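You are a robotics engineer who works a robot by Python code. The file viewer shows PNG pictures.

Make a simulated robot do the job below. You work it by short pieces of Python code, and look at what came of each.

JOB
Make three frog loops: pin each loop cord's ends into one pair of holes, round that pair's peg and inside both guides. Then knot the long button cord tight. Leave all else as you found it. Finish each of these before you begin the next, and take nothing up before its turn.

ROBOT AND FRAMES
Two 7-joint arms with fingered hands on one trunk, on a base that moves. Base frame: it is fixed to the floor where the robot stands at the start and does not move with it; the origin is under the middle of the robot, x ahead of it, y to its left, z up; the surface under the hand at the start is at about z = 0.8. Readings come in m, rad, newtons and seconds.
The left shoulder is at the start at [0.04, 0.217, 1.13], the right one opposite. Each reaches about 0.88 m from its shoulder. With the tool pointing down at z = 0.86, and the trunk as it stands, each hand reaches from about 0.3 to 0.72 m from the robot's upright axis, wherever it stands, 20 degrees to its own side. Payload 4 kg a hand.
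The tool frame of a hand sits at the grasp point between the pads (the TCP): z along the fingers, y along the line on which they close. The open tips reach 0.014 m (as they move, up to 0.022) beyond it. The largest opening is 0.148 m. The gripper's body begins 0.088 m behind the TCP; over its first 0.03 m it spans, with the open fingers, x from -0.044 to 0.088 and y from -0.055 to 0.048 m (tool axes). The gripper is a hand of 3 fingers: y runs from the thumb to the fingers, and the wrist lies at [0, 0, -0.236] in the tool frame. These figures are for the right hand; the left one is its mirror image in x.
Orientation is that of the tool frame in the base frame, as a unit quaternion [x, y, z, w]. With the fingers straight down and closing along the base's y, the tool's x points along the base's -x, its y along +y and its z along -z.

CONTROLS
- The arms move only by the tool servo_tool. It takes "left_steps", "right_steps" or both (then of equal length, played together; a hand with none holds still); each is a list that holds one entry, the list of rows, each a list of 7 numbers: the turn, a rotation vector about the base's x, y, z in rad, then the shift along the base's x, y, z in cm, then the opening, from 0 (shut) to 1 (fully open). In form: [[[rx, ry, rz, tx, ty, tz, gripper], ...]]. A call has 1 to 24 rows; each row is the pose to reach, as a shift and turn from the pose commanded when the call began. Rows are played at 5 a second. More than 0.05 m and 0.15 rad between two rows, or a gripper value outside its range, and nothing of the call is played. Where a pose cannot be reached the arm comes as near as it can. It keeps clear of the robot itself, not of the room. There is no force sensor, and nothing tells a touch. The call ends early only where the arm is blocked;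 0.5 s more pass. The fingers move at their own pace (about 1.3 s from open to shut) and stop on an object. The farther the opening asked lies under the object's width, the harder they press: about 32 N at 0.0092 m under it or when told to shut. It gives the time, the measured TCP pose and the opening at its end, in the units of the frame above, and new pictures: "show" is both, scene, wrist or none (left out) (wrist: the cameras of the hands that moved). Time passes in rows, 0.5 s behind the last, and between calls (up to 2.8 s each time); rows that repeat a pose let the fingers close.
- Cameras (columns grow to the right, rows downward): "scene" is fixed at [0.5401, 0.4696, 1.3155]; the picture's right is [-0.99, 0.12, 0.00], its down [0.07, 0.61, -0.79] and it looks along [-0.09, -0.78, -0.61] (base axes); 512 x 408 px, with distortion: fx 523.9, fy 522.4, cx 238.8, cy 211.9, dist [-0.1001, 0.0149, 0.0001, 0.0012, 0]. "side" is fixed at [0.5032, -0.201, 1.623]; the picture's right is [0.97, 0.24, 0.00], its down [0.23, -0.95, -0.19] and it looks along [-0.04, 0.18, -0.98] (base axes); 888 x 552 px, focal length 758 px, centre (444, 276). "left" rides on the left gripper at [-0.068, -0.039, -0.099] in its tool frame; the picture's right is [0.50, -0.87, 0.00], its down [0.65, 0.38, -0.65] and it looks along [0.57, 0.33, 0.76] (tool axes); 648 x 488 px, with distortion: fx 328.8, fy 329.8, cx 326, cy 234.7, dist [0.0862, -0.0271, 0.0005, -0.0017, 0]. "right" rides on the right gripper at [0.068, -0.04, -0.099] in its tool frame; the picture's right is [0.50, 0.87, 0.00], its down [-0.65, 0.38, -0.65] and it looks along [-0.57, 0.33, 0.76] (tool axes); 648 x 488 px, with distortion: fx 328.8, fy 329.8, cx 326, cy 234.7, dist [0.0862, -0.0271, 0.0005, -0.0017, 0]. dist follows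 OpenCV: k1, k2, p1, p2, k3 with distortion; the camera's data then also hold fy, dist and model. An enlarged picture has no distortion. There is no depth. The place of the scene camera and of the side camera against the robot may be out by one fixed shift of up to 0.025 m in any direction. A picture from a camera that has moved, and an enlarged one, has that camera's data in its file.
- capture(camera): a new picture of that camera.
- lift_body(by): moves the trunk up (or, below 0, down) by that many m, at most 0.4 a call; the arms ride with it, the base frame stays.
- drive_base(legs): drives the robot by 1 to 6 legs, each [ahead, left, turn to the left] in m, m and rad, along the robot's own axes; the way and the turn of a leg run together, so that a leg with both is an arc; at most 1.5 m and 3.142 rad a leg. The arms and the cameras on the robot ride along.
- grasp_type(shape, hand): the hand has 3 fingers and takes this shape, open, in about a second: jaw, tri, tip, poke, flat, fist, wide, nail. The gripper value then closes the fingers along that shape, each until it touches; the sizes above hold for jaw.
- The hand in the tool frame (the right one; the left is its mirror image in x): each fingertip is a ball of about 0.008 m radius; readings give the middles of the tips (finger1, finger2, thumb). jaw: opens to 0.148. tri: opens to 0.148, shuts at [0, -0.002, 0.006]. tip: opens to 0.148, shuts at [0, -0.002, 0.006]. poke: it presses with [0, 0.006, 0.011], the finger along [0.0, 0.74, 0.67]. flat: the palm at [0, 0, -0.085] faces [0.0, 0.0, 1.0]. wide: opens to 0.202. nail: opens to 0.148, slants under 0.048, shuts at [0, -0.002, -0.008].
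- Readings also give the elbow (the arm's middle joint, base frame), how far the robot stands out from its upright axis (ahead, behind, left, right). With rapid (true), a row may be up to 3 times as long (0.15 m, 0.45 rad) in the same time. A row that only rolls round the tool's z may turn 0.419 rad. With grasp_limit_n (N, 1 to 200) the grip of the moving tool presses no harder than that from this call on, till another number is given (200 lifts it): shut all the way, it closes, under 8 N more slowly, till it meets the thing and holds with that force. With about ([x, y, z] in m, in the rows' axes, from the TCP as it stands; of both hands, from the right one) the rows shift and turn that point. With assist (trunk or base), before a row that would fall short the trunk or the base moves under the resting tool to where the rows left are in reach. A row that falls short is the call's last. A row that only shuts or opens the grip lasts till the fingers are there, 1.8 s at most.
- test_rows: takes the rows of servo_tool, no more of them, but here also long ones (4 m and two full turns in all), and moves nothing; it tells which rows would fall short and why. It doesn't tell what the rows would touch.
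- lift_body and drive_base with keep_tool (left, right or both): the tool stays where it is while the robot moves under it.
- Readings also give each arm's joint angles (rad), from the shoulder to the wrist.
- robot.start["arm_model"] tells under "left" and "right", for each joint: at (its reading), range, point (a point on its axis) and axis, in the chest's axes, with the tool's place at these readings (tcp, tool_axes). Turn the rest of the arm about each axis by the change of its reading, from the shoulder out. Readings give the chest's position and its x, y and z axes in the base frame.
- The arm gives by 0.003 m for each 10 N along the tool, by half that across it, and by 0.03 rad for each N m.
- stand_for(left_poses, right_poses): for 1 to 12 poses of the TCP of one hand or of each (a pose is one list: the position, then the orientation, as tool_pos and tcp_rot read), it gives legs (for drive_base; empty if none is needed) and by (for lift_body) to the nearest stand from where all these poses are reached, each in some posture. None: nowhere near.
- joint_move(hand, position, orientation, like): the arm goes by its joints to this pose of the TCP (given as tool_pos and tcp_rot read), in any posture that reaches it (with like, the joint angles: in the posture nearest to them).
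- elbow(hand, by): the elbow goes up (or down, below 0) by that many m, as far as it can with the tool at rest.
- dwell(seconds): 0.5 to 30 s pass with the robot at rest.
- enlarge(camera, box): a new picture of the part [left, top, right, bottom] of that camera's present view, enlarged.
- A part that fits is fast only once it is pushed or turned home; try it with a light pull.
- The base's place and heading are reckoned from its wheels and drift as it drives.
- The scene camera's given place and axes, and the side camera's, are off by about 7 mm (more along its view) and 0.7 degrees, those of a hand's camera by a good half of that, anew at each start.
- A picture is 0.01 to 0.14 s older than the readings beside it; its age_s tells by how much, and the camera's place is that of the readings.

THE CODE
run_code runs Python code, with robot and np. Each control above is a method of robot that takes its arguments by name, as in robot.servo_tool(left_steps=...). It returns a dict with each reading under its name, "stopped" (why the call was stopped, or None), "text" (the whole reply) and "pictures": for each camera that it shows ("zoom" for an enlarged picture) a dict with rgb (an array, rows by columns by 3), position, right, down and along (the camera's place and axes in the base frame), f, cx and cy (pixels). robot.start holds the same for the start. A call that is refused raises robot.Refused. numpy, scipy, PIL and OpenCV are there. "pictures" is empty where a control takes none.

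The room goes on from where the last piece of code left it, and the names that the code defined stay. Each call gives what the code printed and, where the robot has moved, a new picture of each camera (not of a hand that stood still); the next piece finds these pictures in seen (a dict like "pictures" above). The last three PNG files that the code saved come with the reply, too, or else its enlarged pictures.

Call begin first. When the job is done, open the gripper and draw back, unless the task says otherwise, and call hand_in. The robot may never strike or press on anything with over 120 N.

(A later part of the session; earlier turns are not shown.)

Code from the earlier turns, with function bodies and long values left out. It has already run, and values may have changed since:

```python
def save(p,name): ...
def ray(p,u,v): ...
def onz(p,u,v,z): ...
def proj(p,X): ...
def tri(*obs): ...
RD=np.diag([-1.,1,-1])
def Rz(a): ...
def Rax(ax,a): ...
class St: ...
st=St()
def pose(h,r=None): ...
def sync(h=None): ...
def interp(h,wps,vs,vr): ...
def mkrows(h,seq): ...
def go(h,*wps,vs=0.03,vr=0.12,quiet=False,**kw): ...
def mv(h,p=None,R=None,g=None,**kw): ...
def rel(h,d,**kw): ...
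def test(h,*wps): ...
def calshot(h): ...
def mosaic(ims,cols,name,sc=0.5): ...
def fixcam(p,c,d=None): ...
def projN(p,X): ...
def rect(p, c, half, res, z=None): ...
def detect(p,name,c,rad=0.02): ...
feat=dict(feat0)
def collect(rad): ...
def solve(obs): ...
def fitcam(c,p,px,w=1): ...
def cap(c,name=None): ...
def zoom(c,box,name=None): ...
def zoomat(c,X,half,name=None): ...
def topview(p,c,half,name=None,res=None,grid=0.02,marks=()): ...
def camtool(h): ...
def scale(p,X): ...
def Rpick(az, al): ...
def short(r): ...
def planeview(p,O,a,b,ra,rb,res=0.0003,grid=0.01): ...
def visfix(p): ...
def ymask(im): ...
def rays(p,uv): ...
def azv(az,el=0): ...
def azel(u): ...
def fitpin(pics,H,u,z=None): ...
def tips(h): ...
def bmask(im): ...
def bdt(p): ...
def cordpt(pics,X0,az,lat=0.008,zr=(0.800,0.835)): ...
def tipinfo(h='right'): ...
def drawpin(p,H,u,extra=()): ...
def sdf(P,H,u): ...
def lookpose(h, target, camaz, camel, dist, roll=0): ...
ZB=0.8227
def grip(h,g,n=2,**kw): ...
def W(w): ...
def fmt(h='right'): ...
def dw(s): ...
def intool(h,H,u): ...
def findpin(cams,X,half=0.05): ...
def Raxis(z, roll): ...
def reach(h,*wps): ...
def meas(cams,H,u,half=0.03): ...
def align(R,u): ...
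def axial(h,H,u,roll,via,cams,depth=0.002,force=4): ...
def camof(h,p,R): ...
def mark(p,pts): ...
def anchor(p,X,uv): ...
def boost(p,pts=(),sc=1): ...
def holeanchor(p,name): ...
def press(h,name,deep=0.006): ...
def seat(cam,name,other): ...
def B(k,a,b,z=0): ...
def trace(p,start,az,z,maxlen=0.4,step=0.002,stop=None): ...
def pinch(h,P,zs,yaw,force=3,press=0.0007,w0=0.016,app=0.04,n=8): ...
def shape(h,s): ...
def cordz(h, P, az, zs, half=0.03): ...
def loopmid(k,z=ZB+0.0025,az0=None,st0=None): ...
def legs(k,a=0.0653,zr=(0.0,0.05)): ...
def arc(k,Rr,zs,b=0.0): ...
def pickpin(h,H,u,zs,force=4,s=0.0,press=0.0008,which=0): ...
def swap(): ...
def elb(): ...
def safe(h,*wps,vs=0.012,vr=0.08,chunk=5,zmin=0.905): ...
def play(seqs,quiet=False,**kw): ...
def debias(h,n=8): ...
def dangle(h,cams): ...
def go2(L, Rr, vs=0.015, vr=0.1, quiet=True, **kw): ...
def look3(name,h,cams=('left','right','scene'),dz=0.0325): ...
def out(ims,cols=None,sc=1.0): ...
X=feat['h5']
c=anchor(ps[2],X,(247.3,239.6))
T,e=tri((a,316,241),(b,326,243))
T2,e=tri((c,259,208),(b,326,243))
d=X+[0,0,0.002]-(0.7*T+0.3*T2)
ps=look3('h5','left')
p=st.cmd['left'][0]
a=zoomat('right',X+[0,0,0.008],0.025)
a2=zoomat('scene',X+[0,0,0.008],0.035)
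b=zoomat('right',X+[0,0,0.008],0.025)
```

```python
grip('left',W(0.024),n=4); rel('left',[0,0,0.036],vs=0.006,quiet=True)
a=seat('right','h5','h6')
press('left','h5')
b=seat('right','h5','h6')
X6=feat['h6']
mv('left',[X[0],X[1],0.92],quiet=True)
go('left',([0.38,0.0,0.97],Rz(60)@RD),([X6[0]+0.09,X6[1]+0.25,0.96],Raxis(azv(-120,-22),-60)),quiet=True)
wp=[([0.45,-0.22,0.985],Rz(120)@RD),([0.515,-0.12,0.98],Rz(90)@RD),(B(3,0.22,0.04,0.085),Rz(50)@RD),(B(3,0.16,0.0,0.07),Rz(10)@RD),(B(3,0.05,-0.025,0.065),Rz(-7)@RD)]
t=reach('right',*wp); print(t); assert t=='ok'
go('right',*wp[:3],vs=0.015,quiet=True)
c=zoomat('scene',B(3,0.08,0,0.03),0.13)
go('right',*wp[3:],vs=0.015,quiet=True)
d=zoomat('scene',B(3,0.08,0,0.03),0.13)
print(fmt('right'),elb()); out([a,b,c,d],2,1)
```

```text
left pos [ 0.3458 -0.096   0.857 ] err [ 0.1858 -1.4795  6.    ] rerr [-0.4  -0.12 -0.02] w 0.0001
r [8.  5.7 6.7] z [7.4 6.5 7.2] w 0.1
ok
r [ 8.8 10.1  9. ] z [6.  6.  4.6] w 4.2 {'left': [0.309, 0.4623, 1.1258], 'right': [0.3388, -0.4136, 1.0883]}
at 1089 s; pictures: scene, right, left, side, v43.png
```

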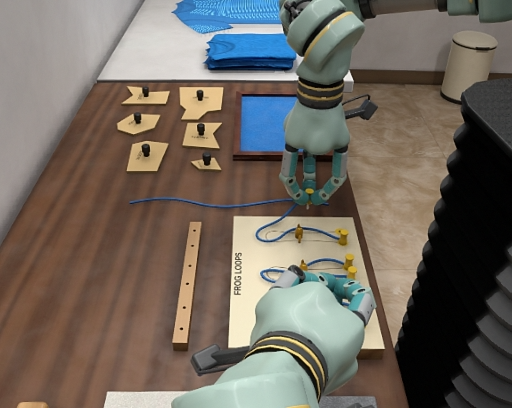

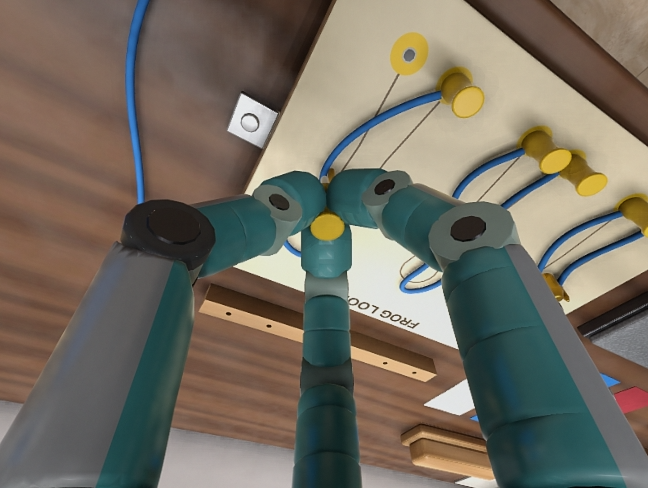

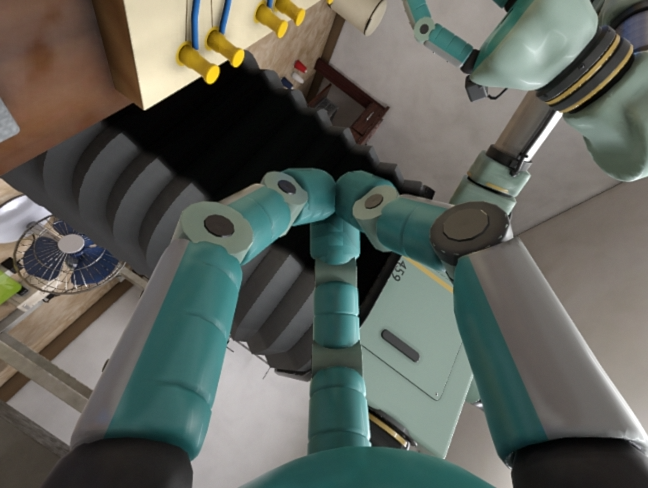

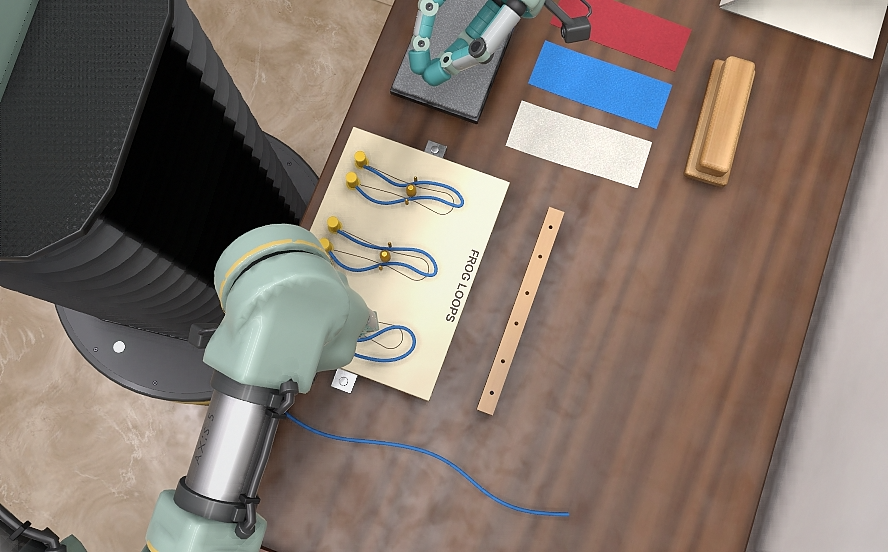

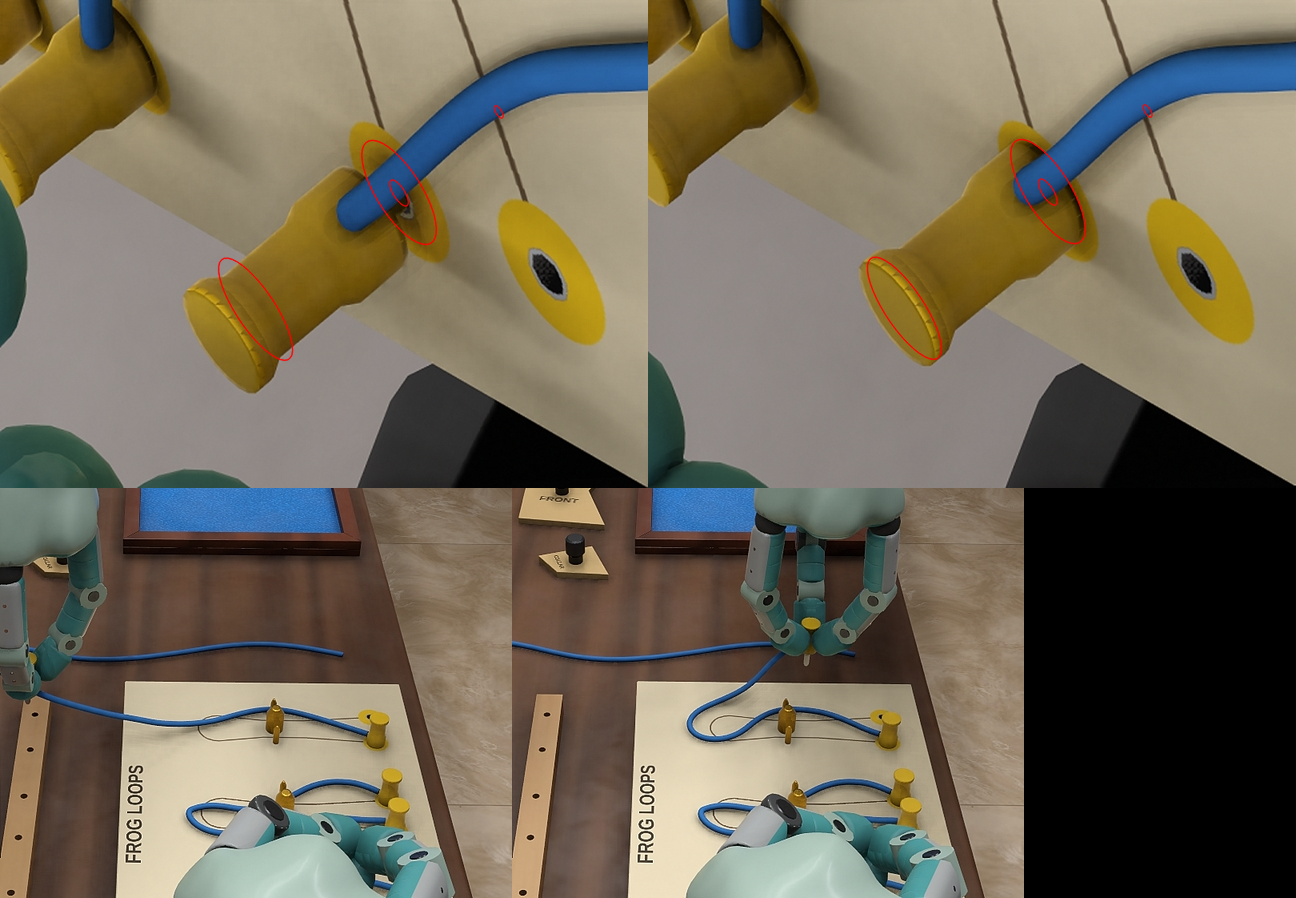

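```python
X=feat['h6']
go('right',([X[0]+0.005,X[1]-0.006,0.88],None),([X[0],X[1],0.864],None),vs=0.01,quiet=True)
t=reach('left',([X[0]+0.11,X[1]+0.16,0.925],None)); print(t); assert t=='ok'
mv('left',[X[0]+0.11,X[1]+0.16,0.925],vs=0.015,quiet=True)
ps=look3('h6','right',cams=('right','left','scene'))
```

```text
ok
[324.424  202.4325] [324.7001 244.8648] None
[257.5683 195.0228] [327.4172 247.2631] None
[247.9676 235.6215] [253.8578 196.8432] None
at 1094 s; pictures: scene, right, left, side, v44.png
```

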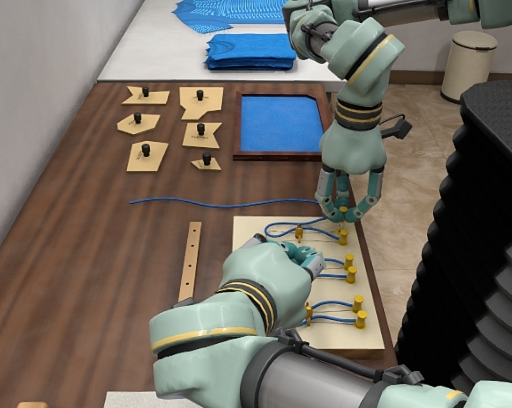

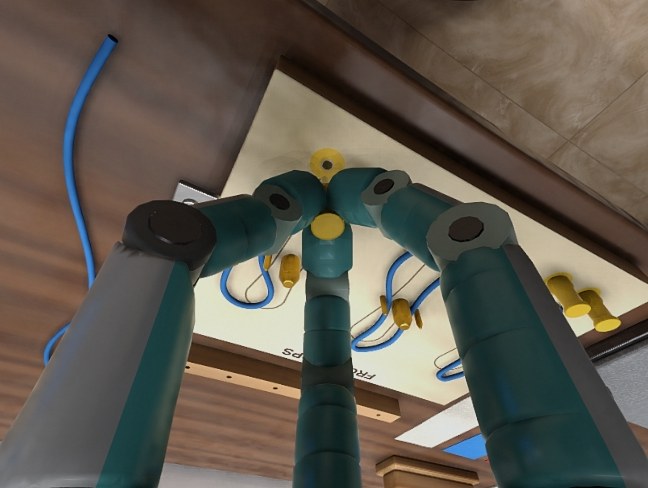

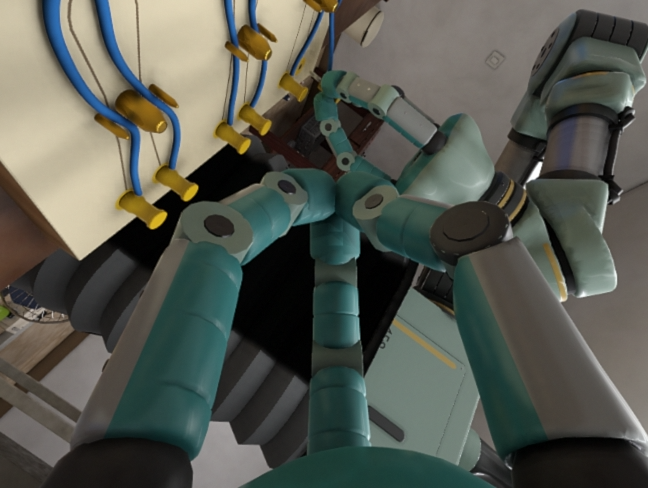

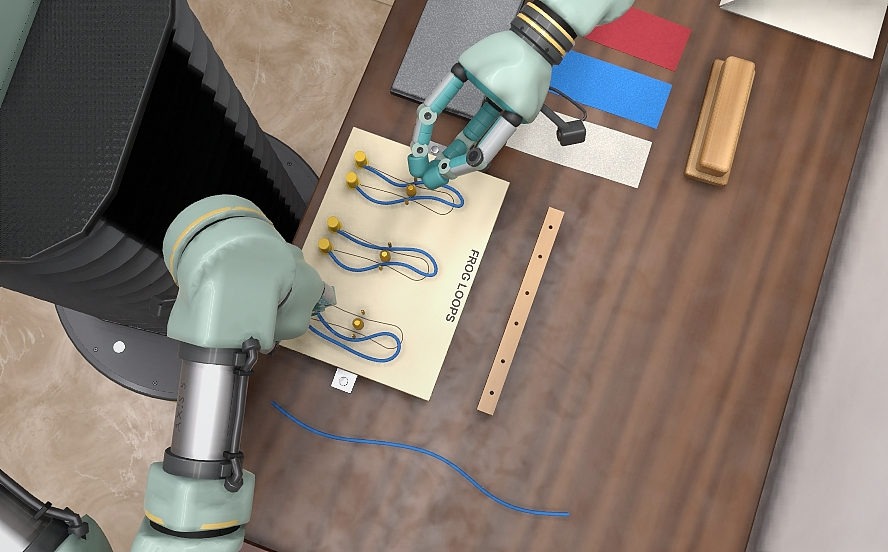

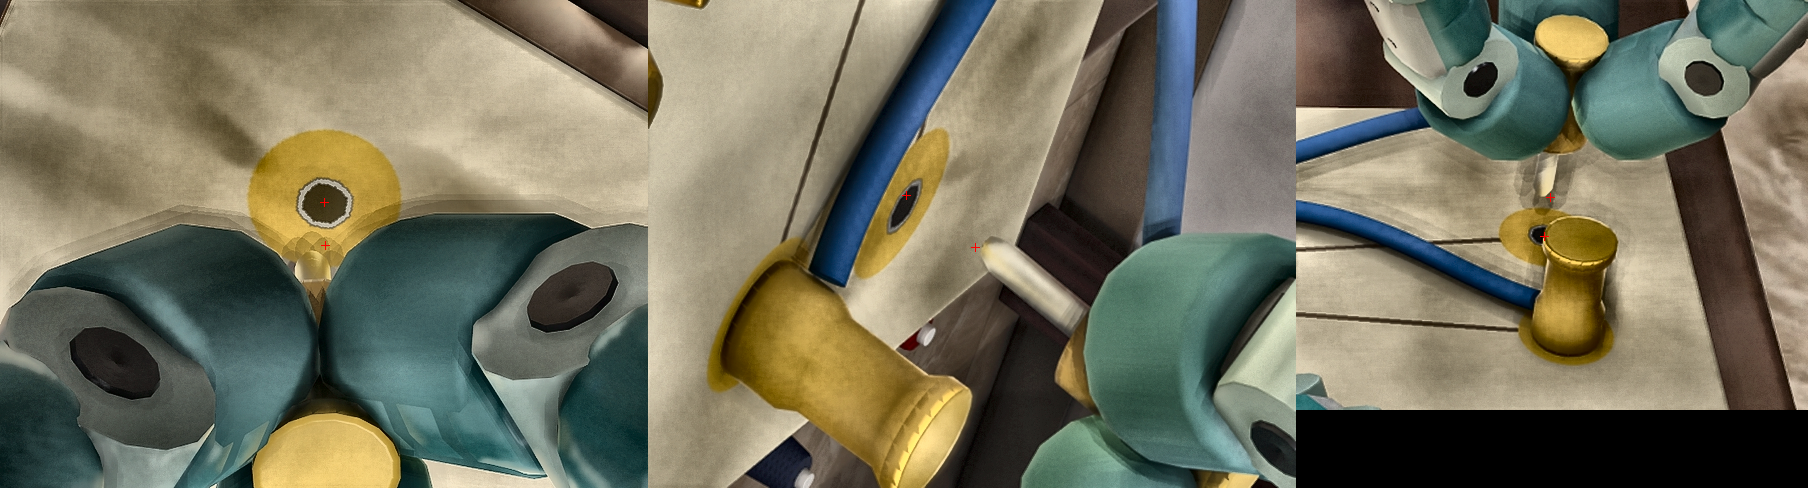

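```python
a=anchor(ps[0],X,(325,203)); b=anchor(ps[1],X,(255,206))
T,e=tri((a,313,255),(b,336,246)); print((T-X)*1000,e)
d=X+[0,0,0.002]-T; rel('right',d,vs=0.003,quiet=True); print(st.cmd['right'][0])
ps=look3('h6','right',cams=('right','left','scene'))
```

```text
[ 1.3126 -0.843   9.1831] [4.290560156753153e-05, 4.2905601567588546e-05]
[ 0.3411 -0.1195  0.8568]
[322.9721 201.1594] [335.1939 201.5733] None
[261.8443 191.8604] [267.1025 215.6535] None
[247.9676 235.6215] [257.5998 231.2041] None
at 1095 s; pictures: scene, right, side, v45.png
```

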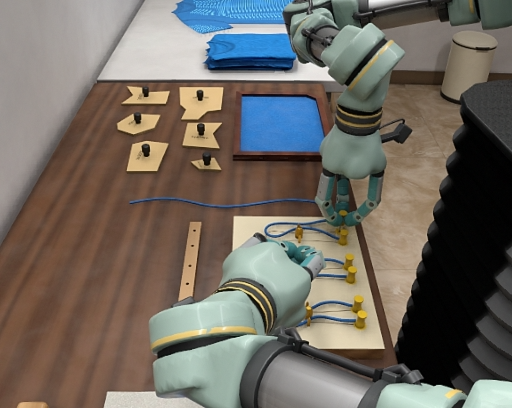

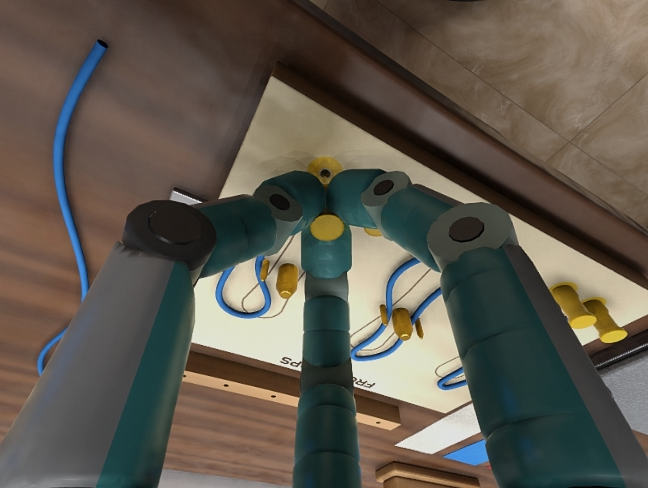

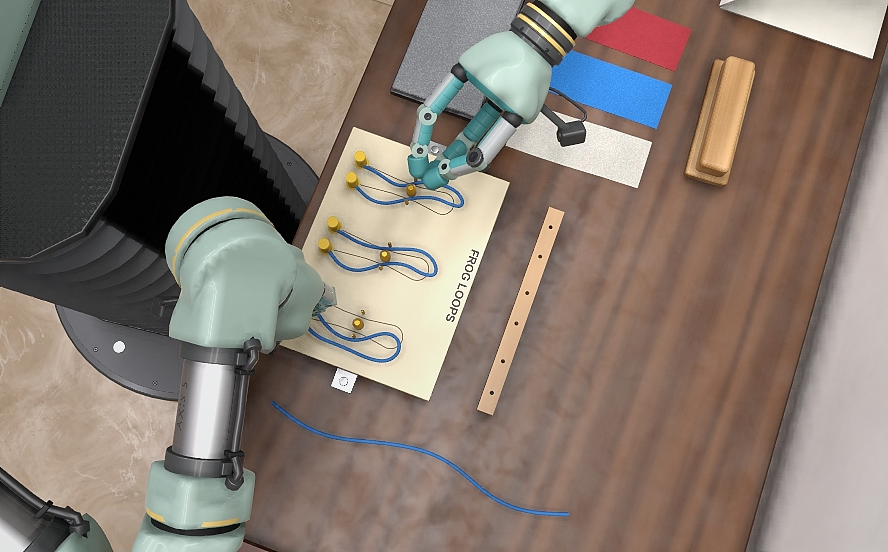

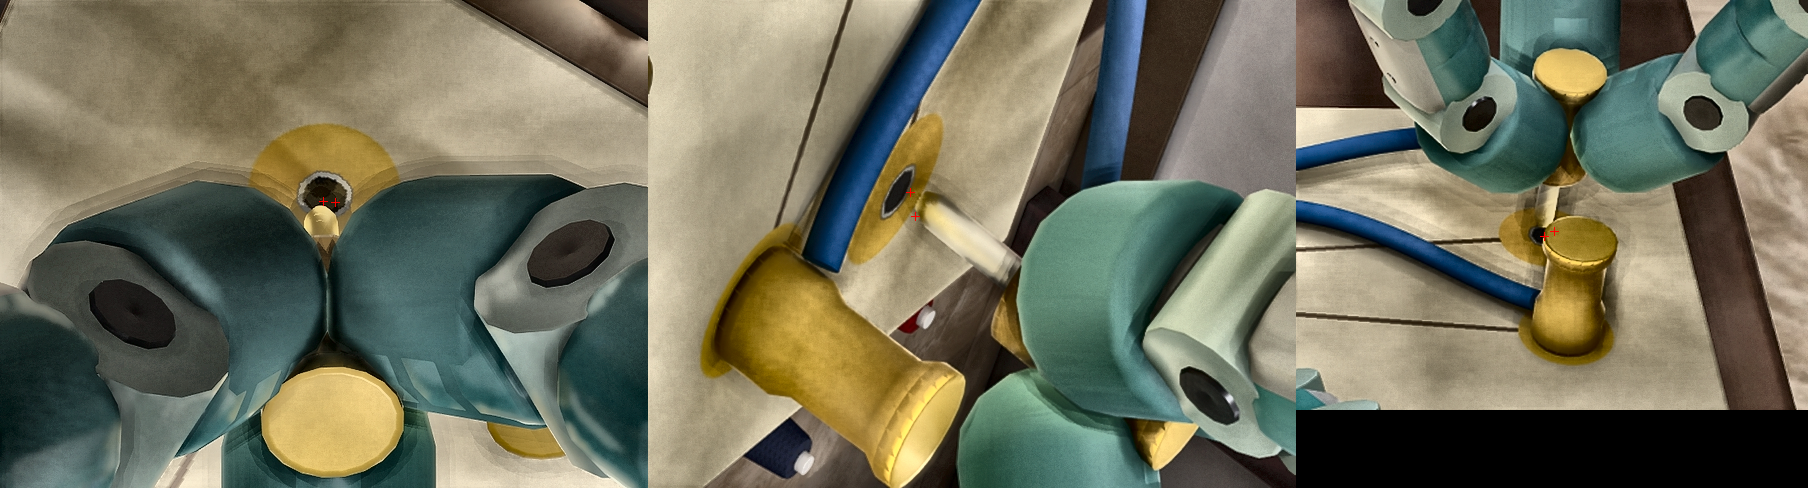

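```python
p=st.cmd['right'][0]
mv('right',[p[0],p[1]+0.0002,0.848],vs=0.002,quiet=True); a=zoomat('left',X+[0,0,0.008],0.025)
mv('right',[p[0]+0.0005,p[1]-0.0001,0.841],vs=0.002); print(fmt('right')); b=zoomat('left',X+[0,0,0.008],0.025)
out([a,b],2,1)
```

```text
right pos [ 0.3423 -0.121   0.8425] err [ 0.6613 -1.4137  1.5   ] rerr [-0.12 -0.11  0.23] w 0.0039
r [ 7.7 10.2  8.6] z [6.  4.6 4.7] w 3.9
at 1097 s; pictures: scene, right, side, v46.png
```

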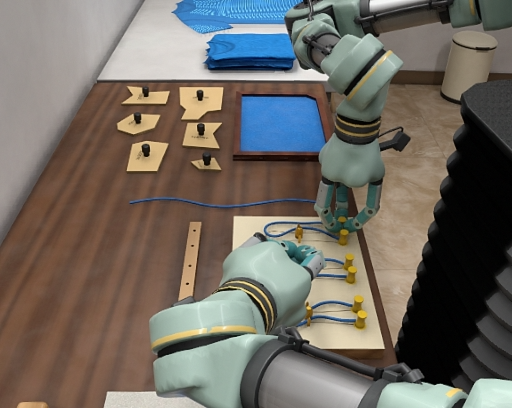

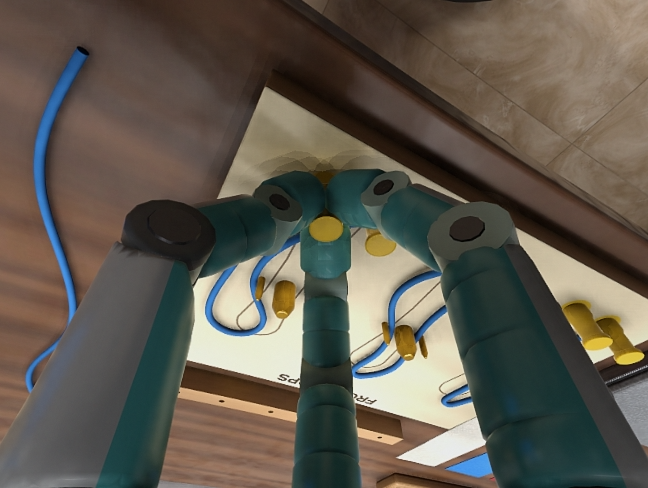

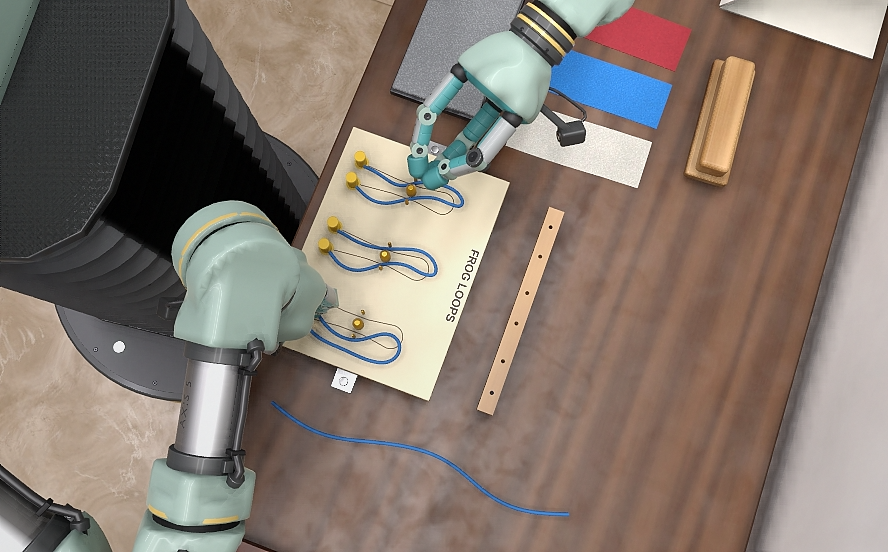

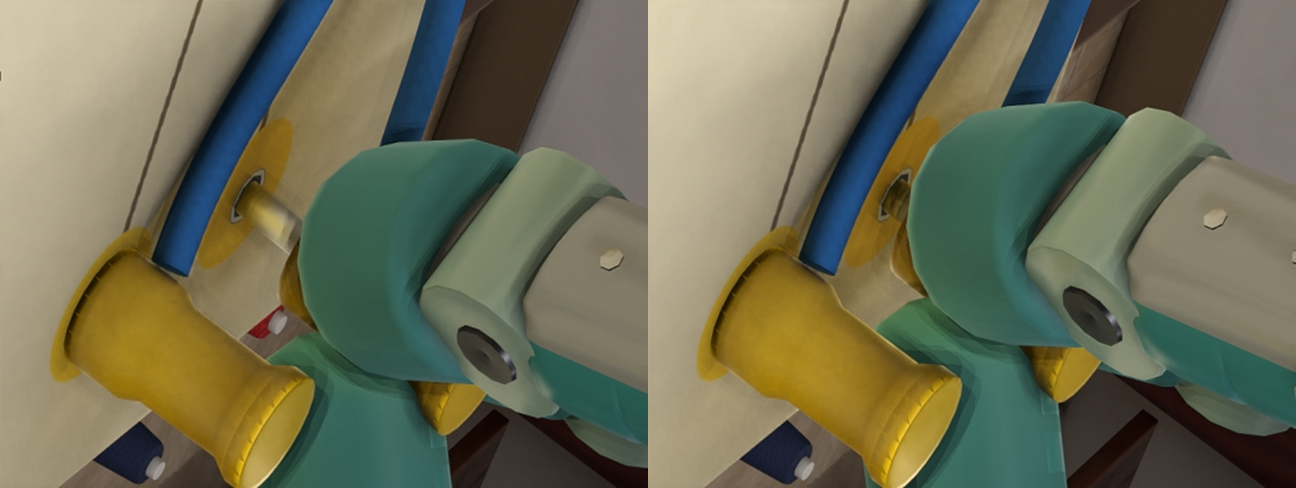

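```python
grip('right',W(0.022),n=4); rel('right',[0,0,0.036],vs=0.006,quiet=True)
press('right','h6')
b=seat('left','h6','h5')
go('right',([X[0],X[1]-0.02,0.95],None),([0.42,-0.34,0.98],None),quiet=True)
go('left',([0.43,0.16,1.0],None),quiet=True)
T,P,azn,im=loopmid(3); out([b,im],2,1)
```

```text
right pos [ 0.3414 -0.12    0.8564] err [-1.0513  0.3293  5.4   ] rerr [ 0.11 -0.12  0.35] w 0.0
r [7.2 8.1 8.1] z [5.1 6.6 6.3] w 0.0
len 0.252 end [ 0.3513 -0.127 ] mid [ 0.4582 -0.1302] inward 190.156908278196
at 1113 s; pictures: scene, right, left, side, v47.png
```

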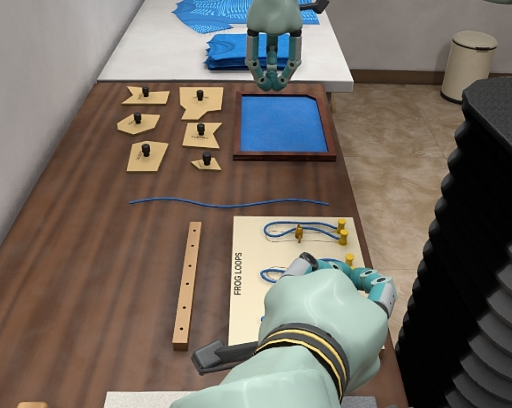

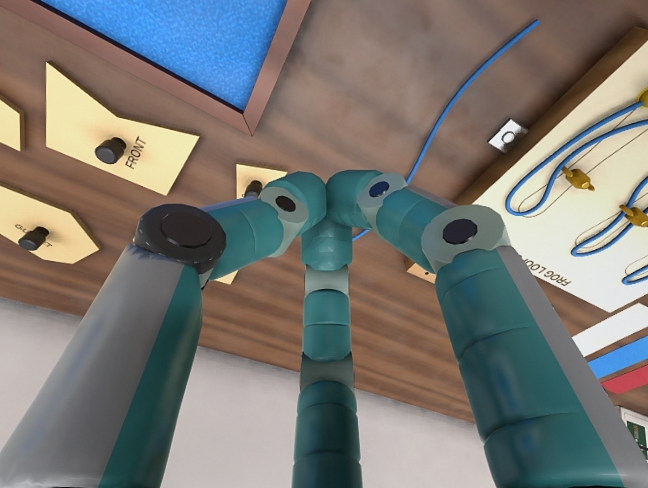

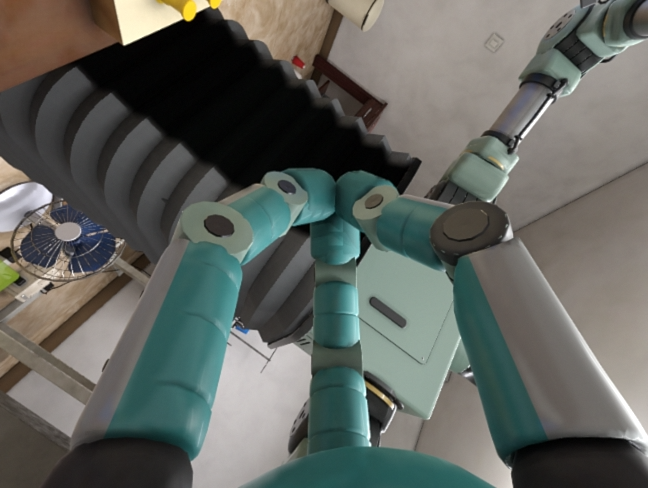

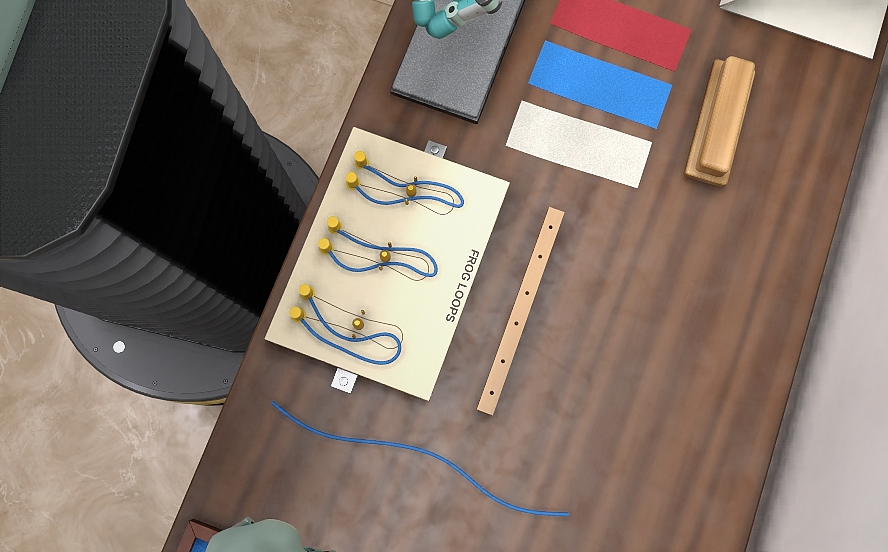

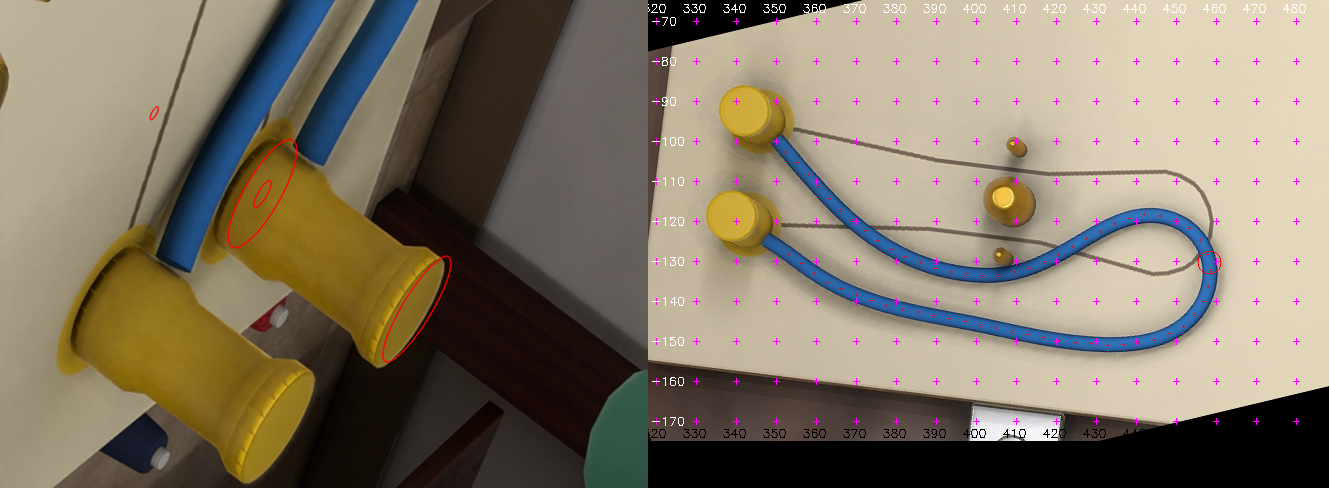

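```python
k=3; P=np.array([0.4584,-0.1313]); azn=187
mv('right',[P[0],P[1]-0.03,0.93],Rz(azn-150)@RD,quiet=True)
a=pinch('right',P,ZB,azn-150,force=200,press=0.0,n=5)
rel('right',[0,0,0.02],vs=0.005,quiet=True)
b=zoomat('right',[P[0],P[1],ZB+0.02],0.03); c=zoomat('scene',[P[0]-0.03,P[1],ZB+0.02],0.08)
out([a,b,c],3,0.9)
```

```text
right pos [ 0.4578 -0.1312  0.8369] err [-0.6  0.1 -0.3] rerr [-0.22  0.29 -0.17] w 0.0171
r [6.3 4.3 4.6] z [7.9 6.9 6.1] w 0.3
scale 0.9
at 1123 s; pictures: scene, right, side, v48.png
```

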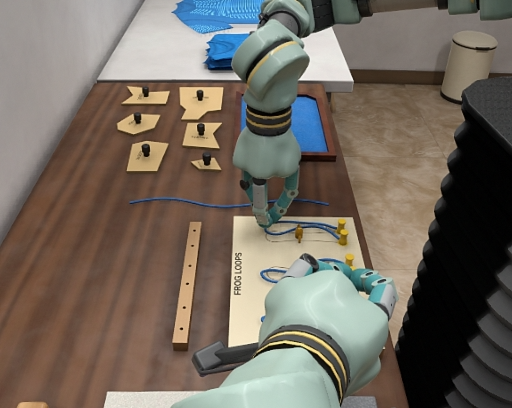

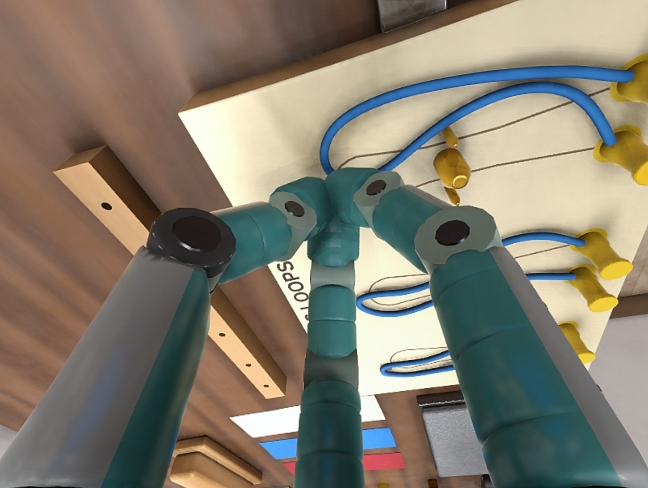

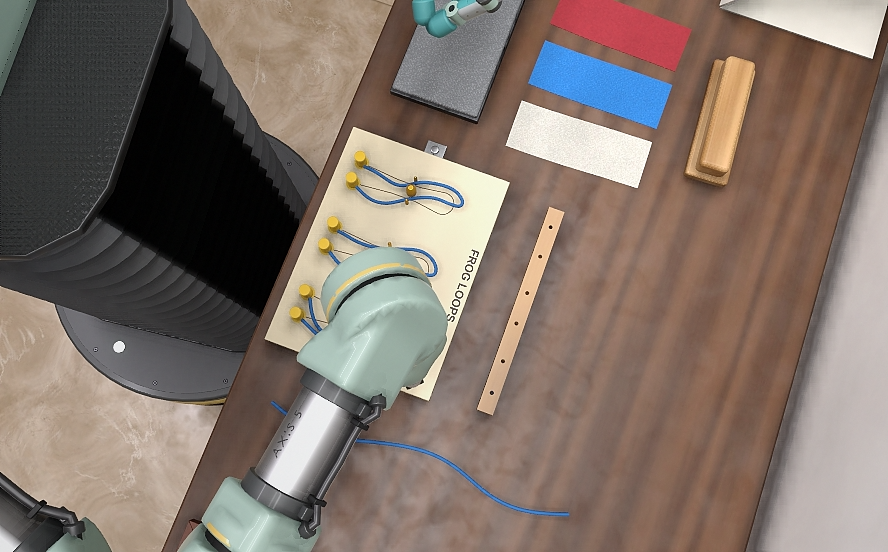

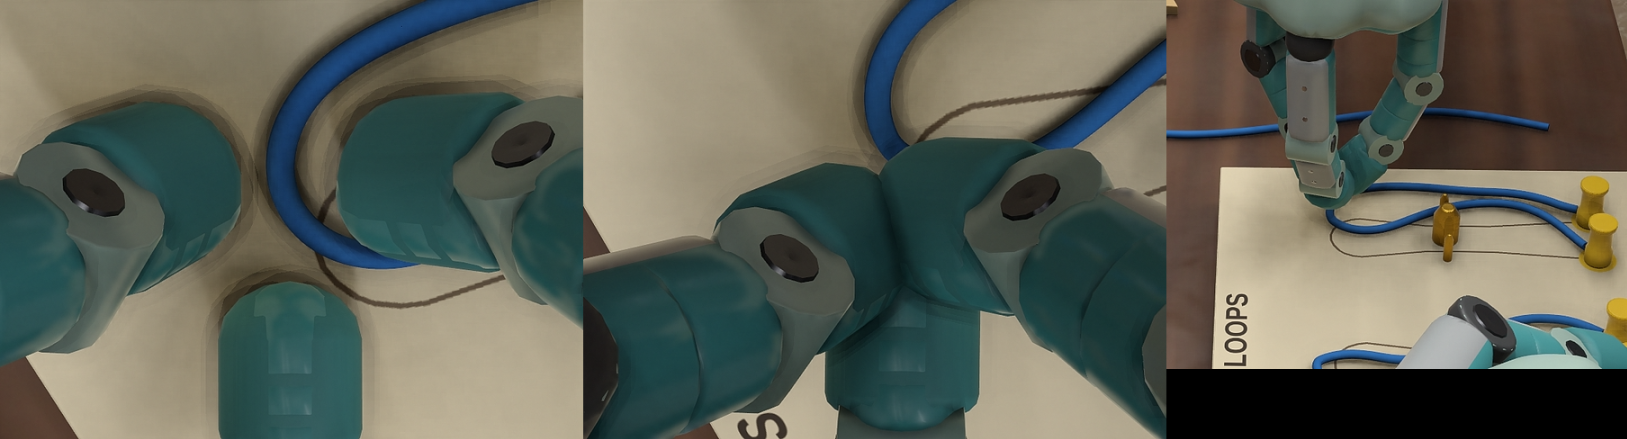

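```python
go('right',([P[0],P[1],ZB+0.06],None,W(0.03)),quiet=True)
q=zoomat('right',[P[0]-0.01,P[1],ZB+0.002],0.04)
im=topview(q,[P[0]-0.01,P[1],ZB+0.002],(0.035,0.03),res=0.00012,grid=0.005,marks=[(P[0],P[1],0.001)])
out([q,im],2,1)
```

```text
at 1125 s; pictures: scene, right, side, v49.png
```

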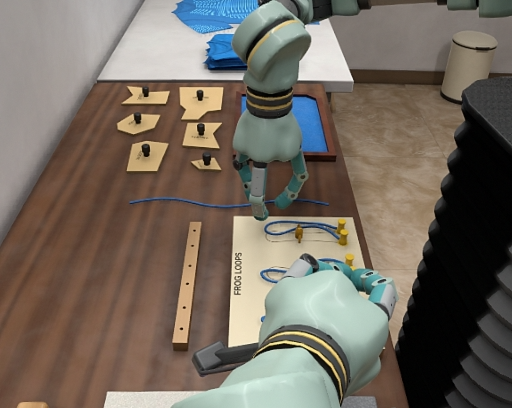

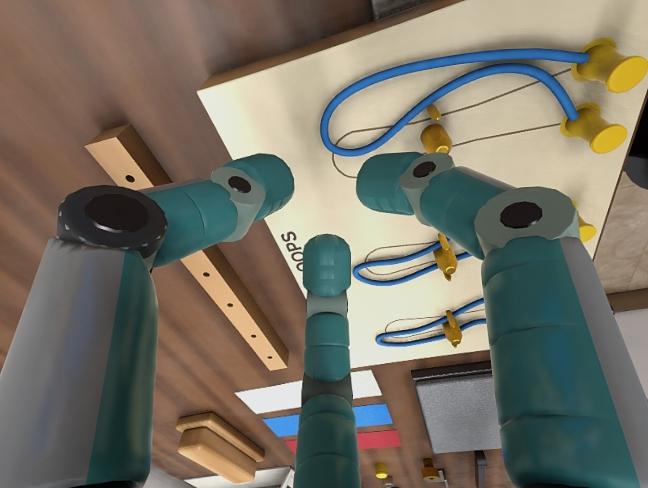

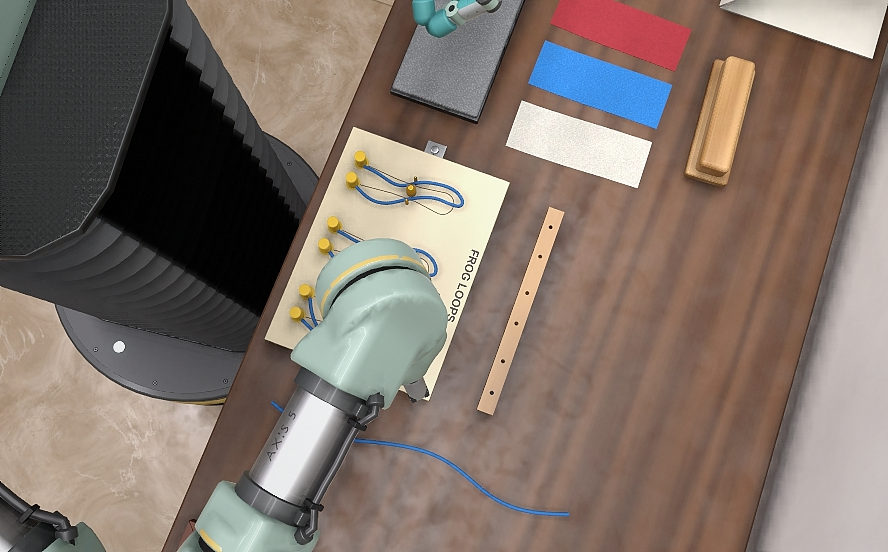

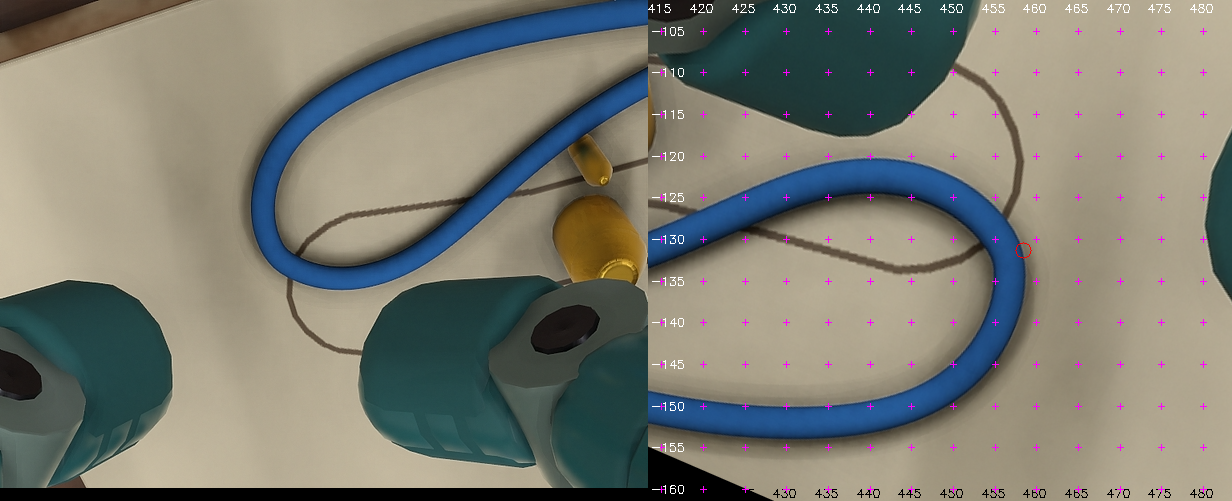

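```python
P=np.array([0.4570,-0.1345]); azn=180
a=pinch('right',P,ZB,azn-150,force=200,press=0.0012,n=5)
a2=zoomat('right',[P[0],P[1],ZB+0.003],0.03)
rel('right',[0,0,0.02],vs=0.005,quiet=True); print(fmt('right'))
b=zoomat('right',[P[0],P[1],ZB+0.02],0.03); c=zoomat('scene',[P[0]-0.03,P[1],ZB+0.02],0.08)
out([a,a2,b,c],2,0.9)
```

```text
right pos [ 0.4579 -0.1352  0.8375] err [ 0.9 -0.7  1.5] rerr [0.47 0.01 0.27] w 0.0155
r [5.8 5.9 5.7] z [5.3 5.3 4.9] w 0.0
r [5.5 5.3 5.7] z [5.1 5.2 4.9] w 0.0
scale 0.9
at 1132 s; pictures: scene, right, side, v50.png
```

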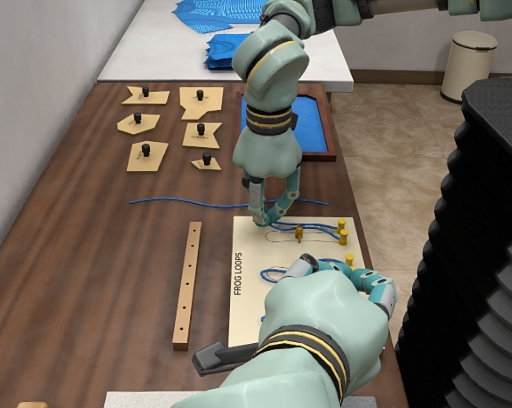

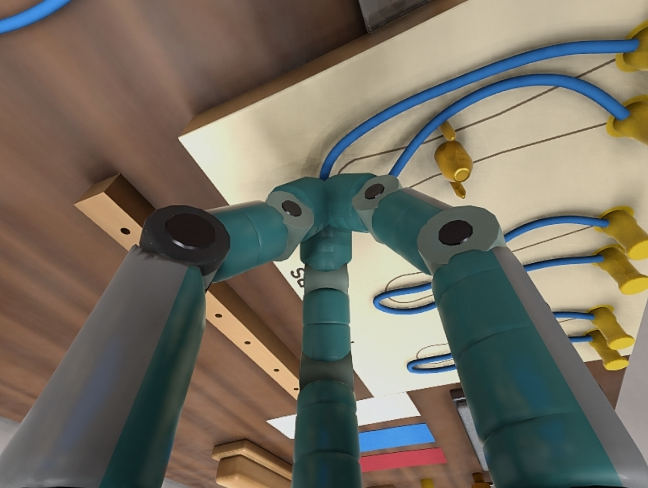

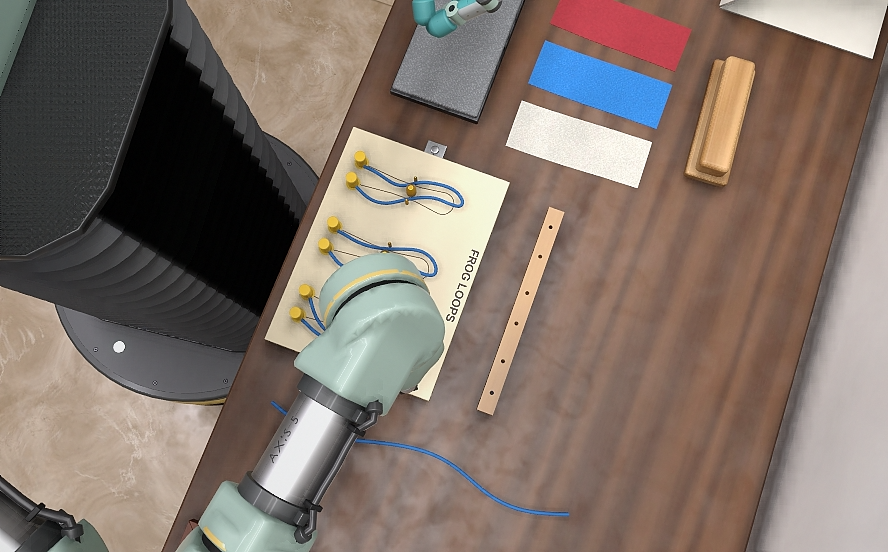

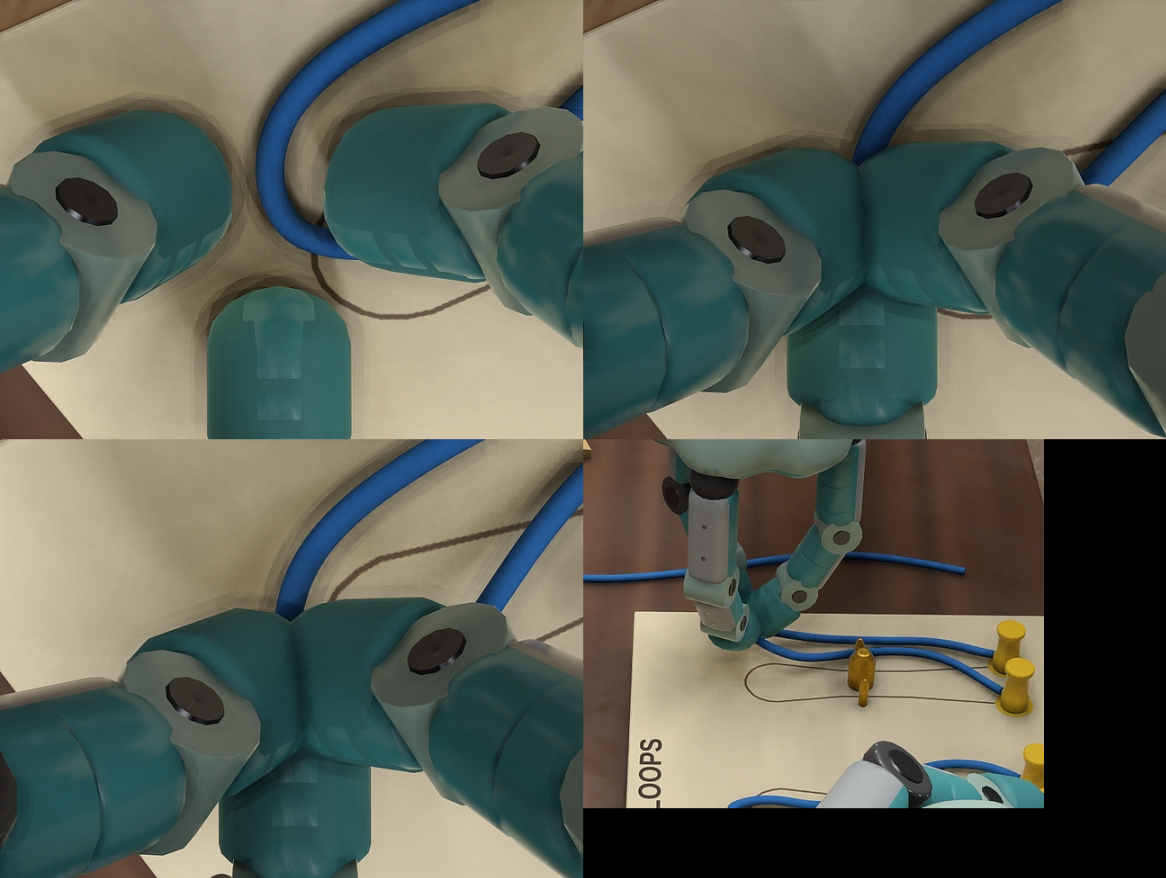

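```python
go('right',(B(k,0.108,-0.024,0.06),None),(B(k,0.105,-0.026,0.08),Rz(23)@RD),(B(k,0.112,-0.012,0.079),None),(B(k,0.119,0,0.074),None),vs=0.006,quiet=True)
lp,lR=lookpose('left',B(3,0.06,0,0.02),75,35,0.28); t=reach('left',(lp+[0,0.04,0.04],lR),(lp+[0,0.01,0.005],None)); print(lp,t); assert t=='ok'
go('left',(lp+[0,0.04,0.04],lR,1.0),(lp+[0,0.01,0.005],None),quiet=True)
ps=legs(k); out(ps,2,1)
```

```text
[0.4363 0.0097 0.9267] ok
a 0.0653 [(-2.0, 22.5, 1.7), (8.5, 29.0, 1.7), (-7.2, 33.2, 1.8), (2.5, 39.2, 1.7)]
at 1139 s; pictures: scene, right, left, side, v51.png
```

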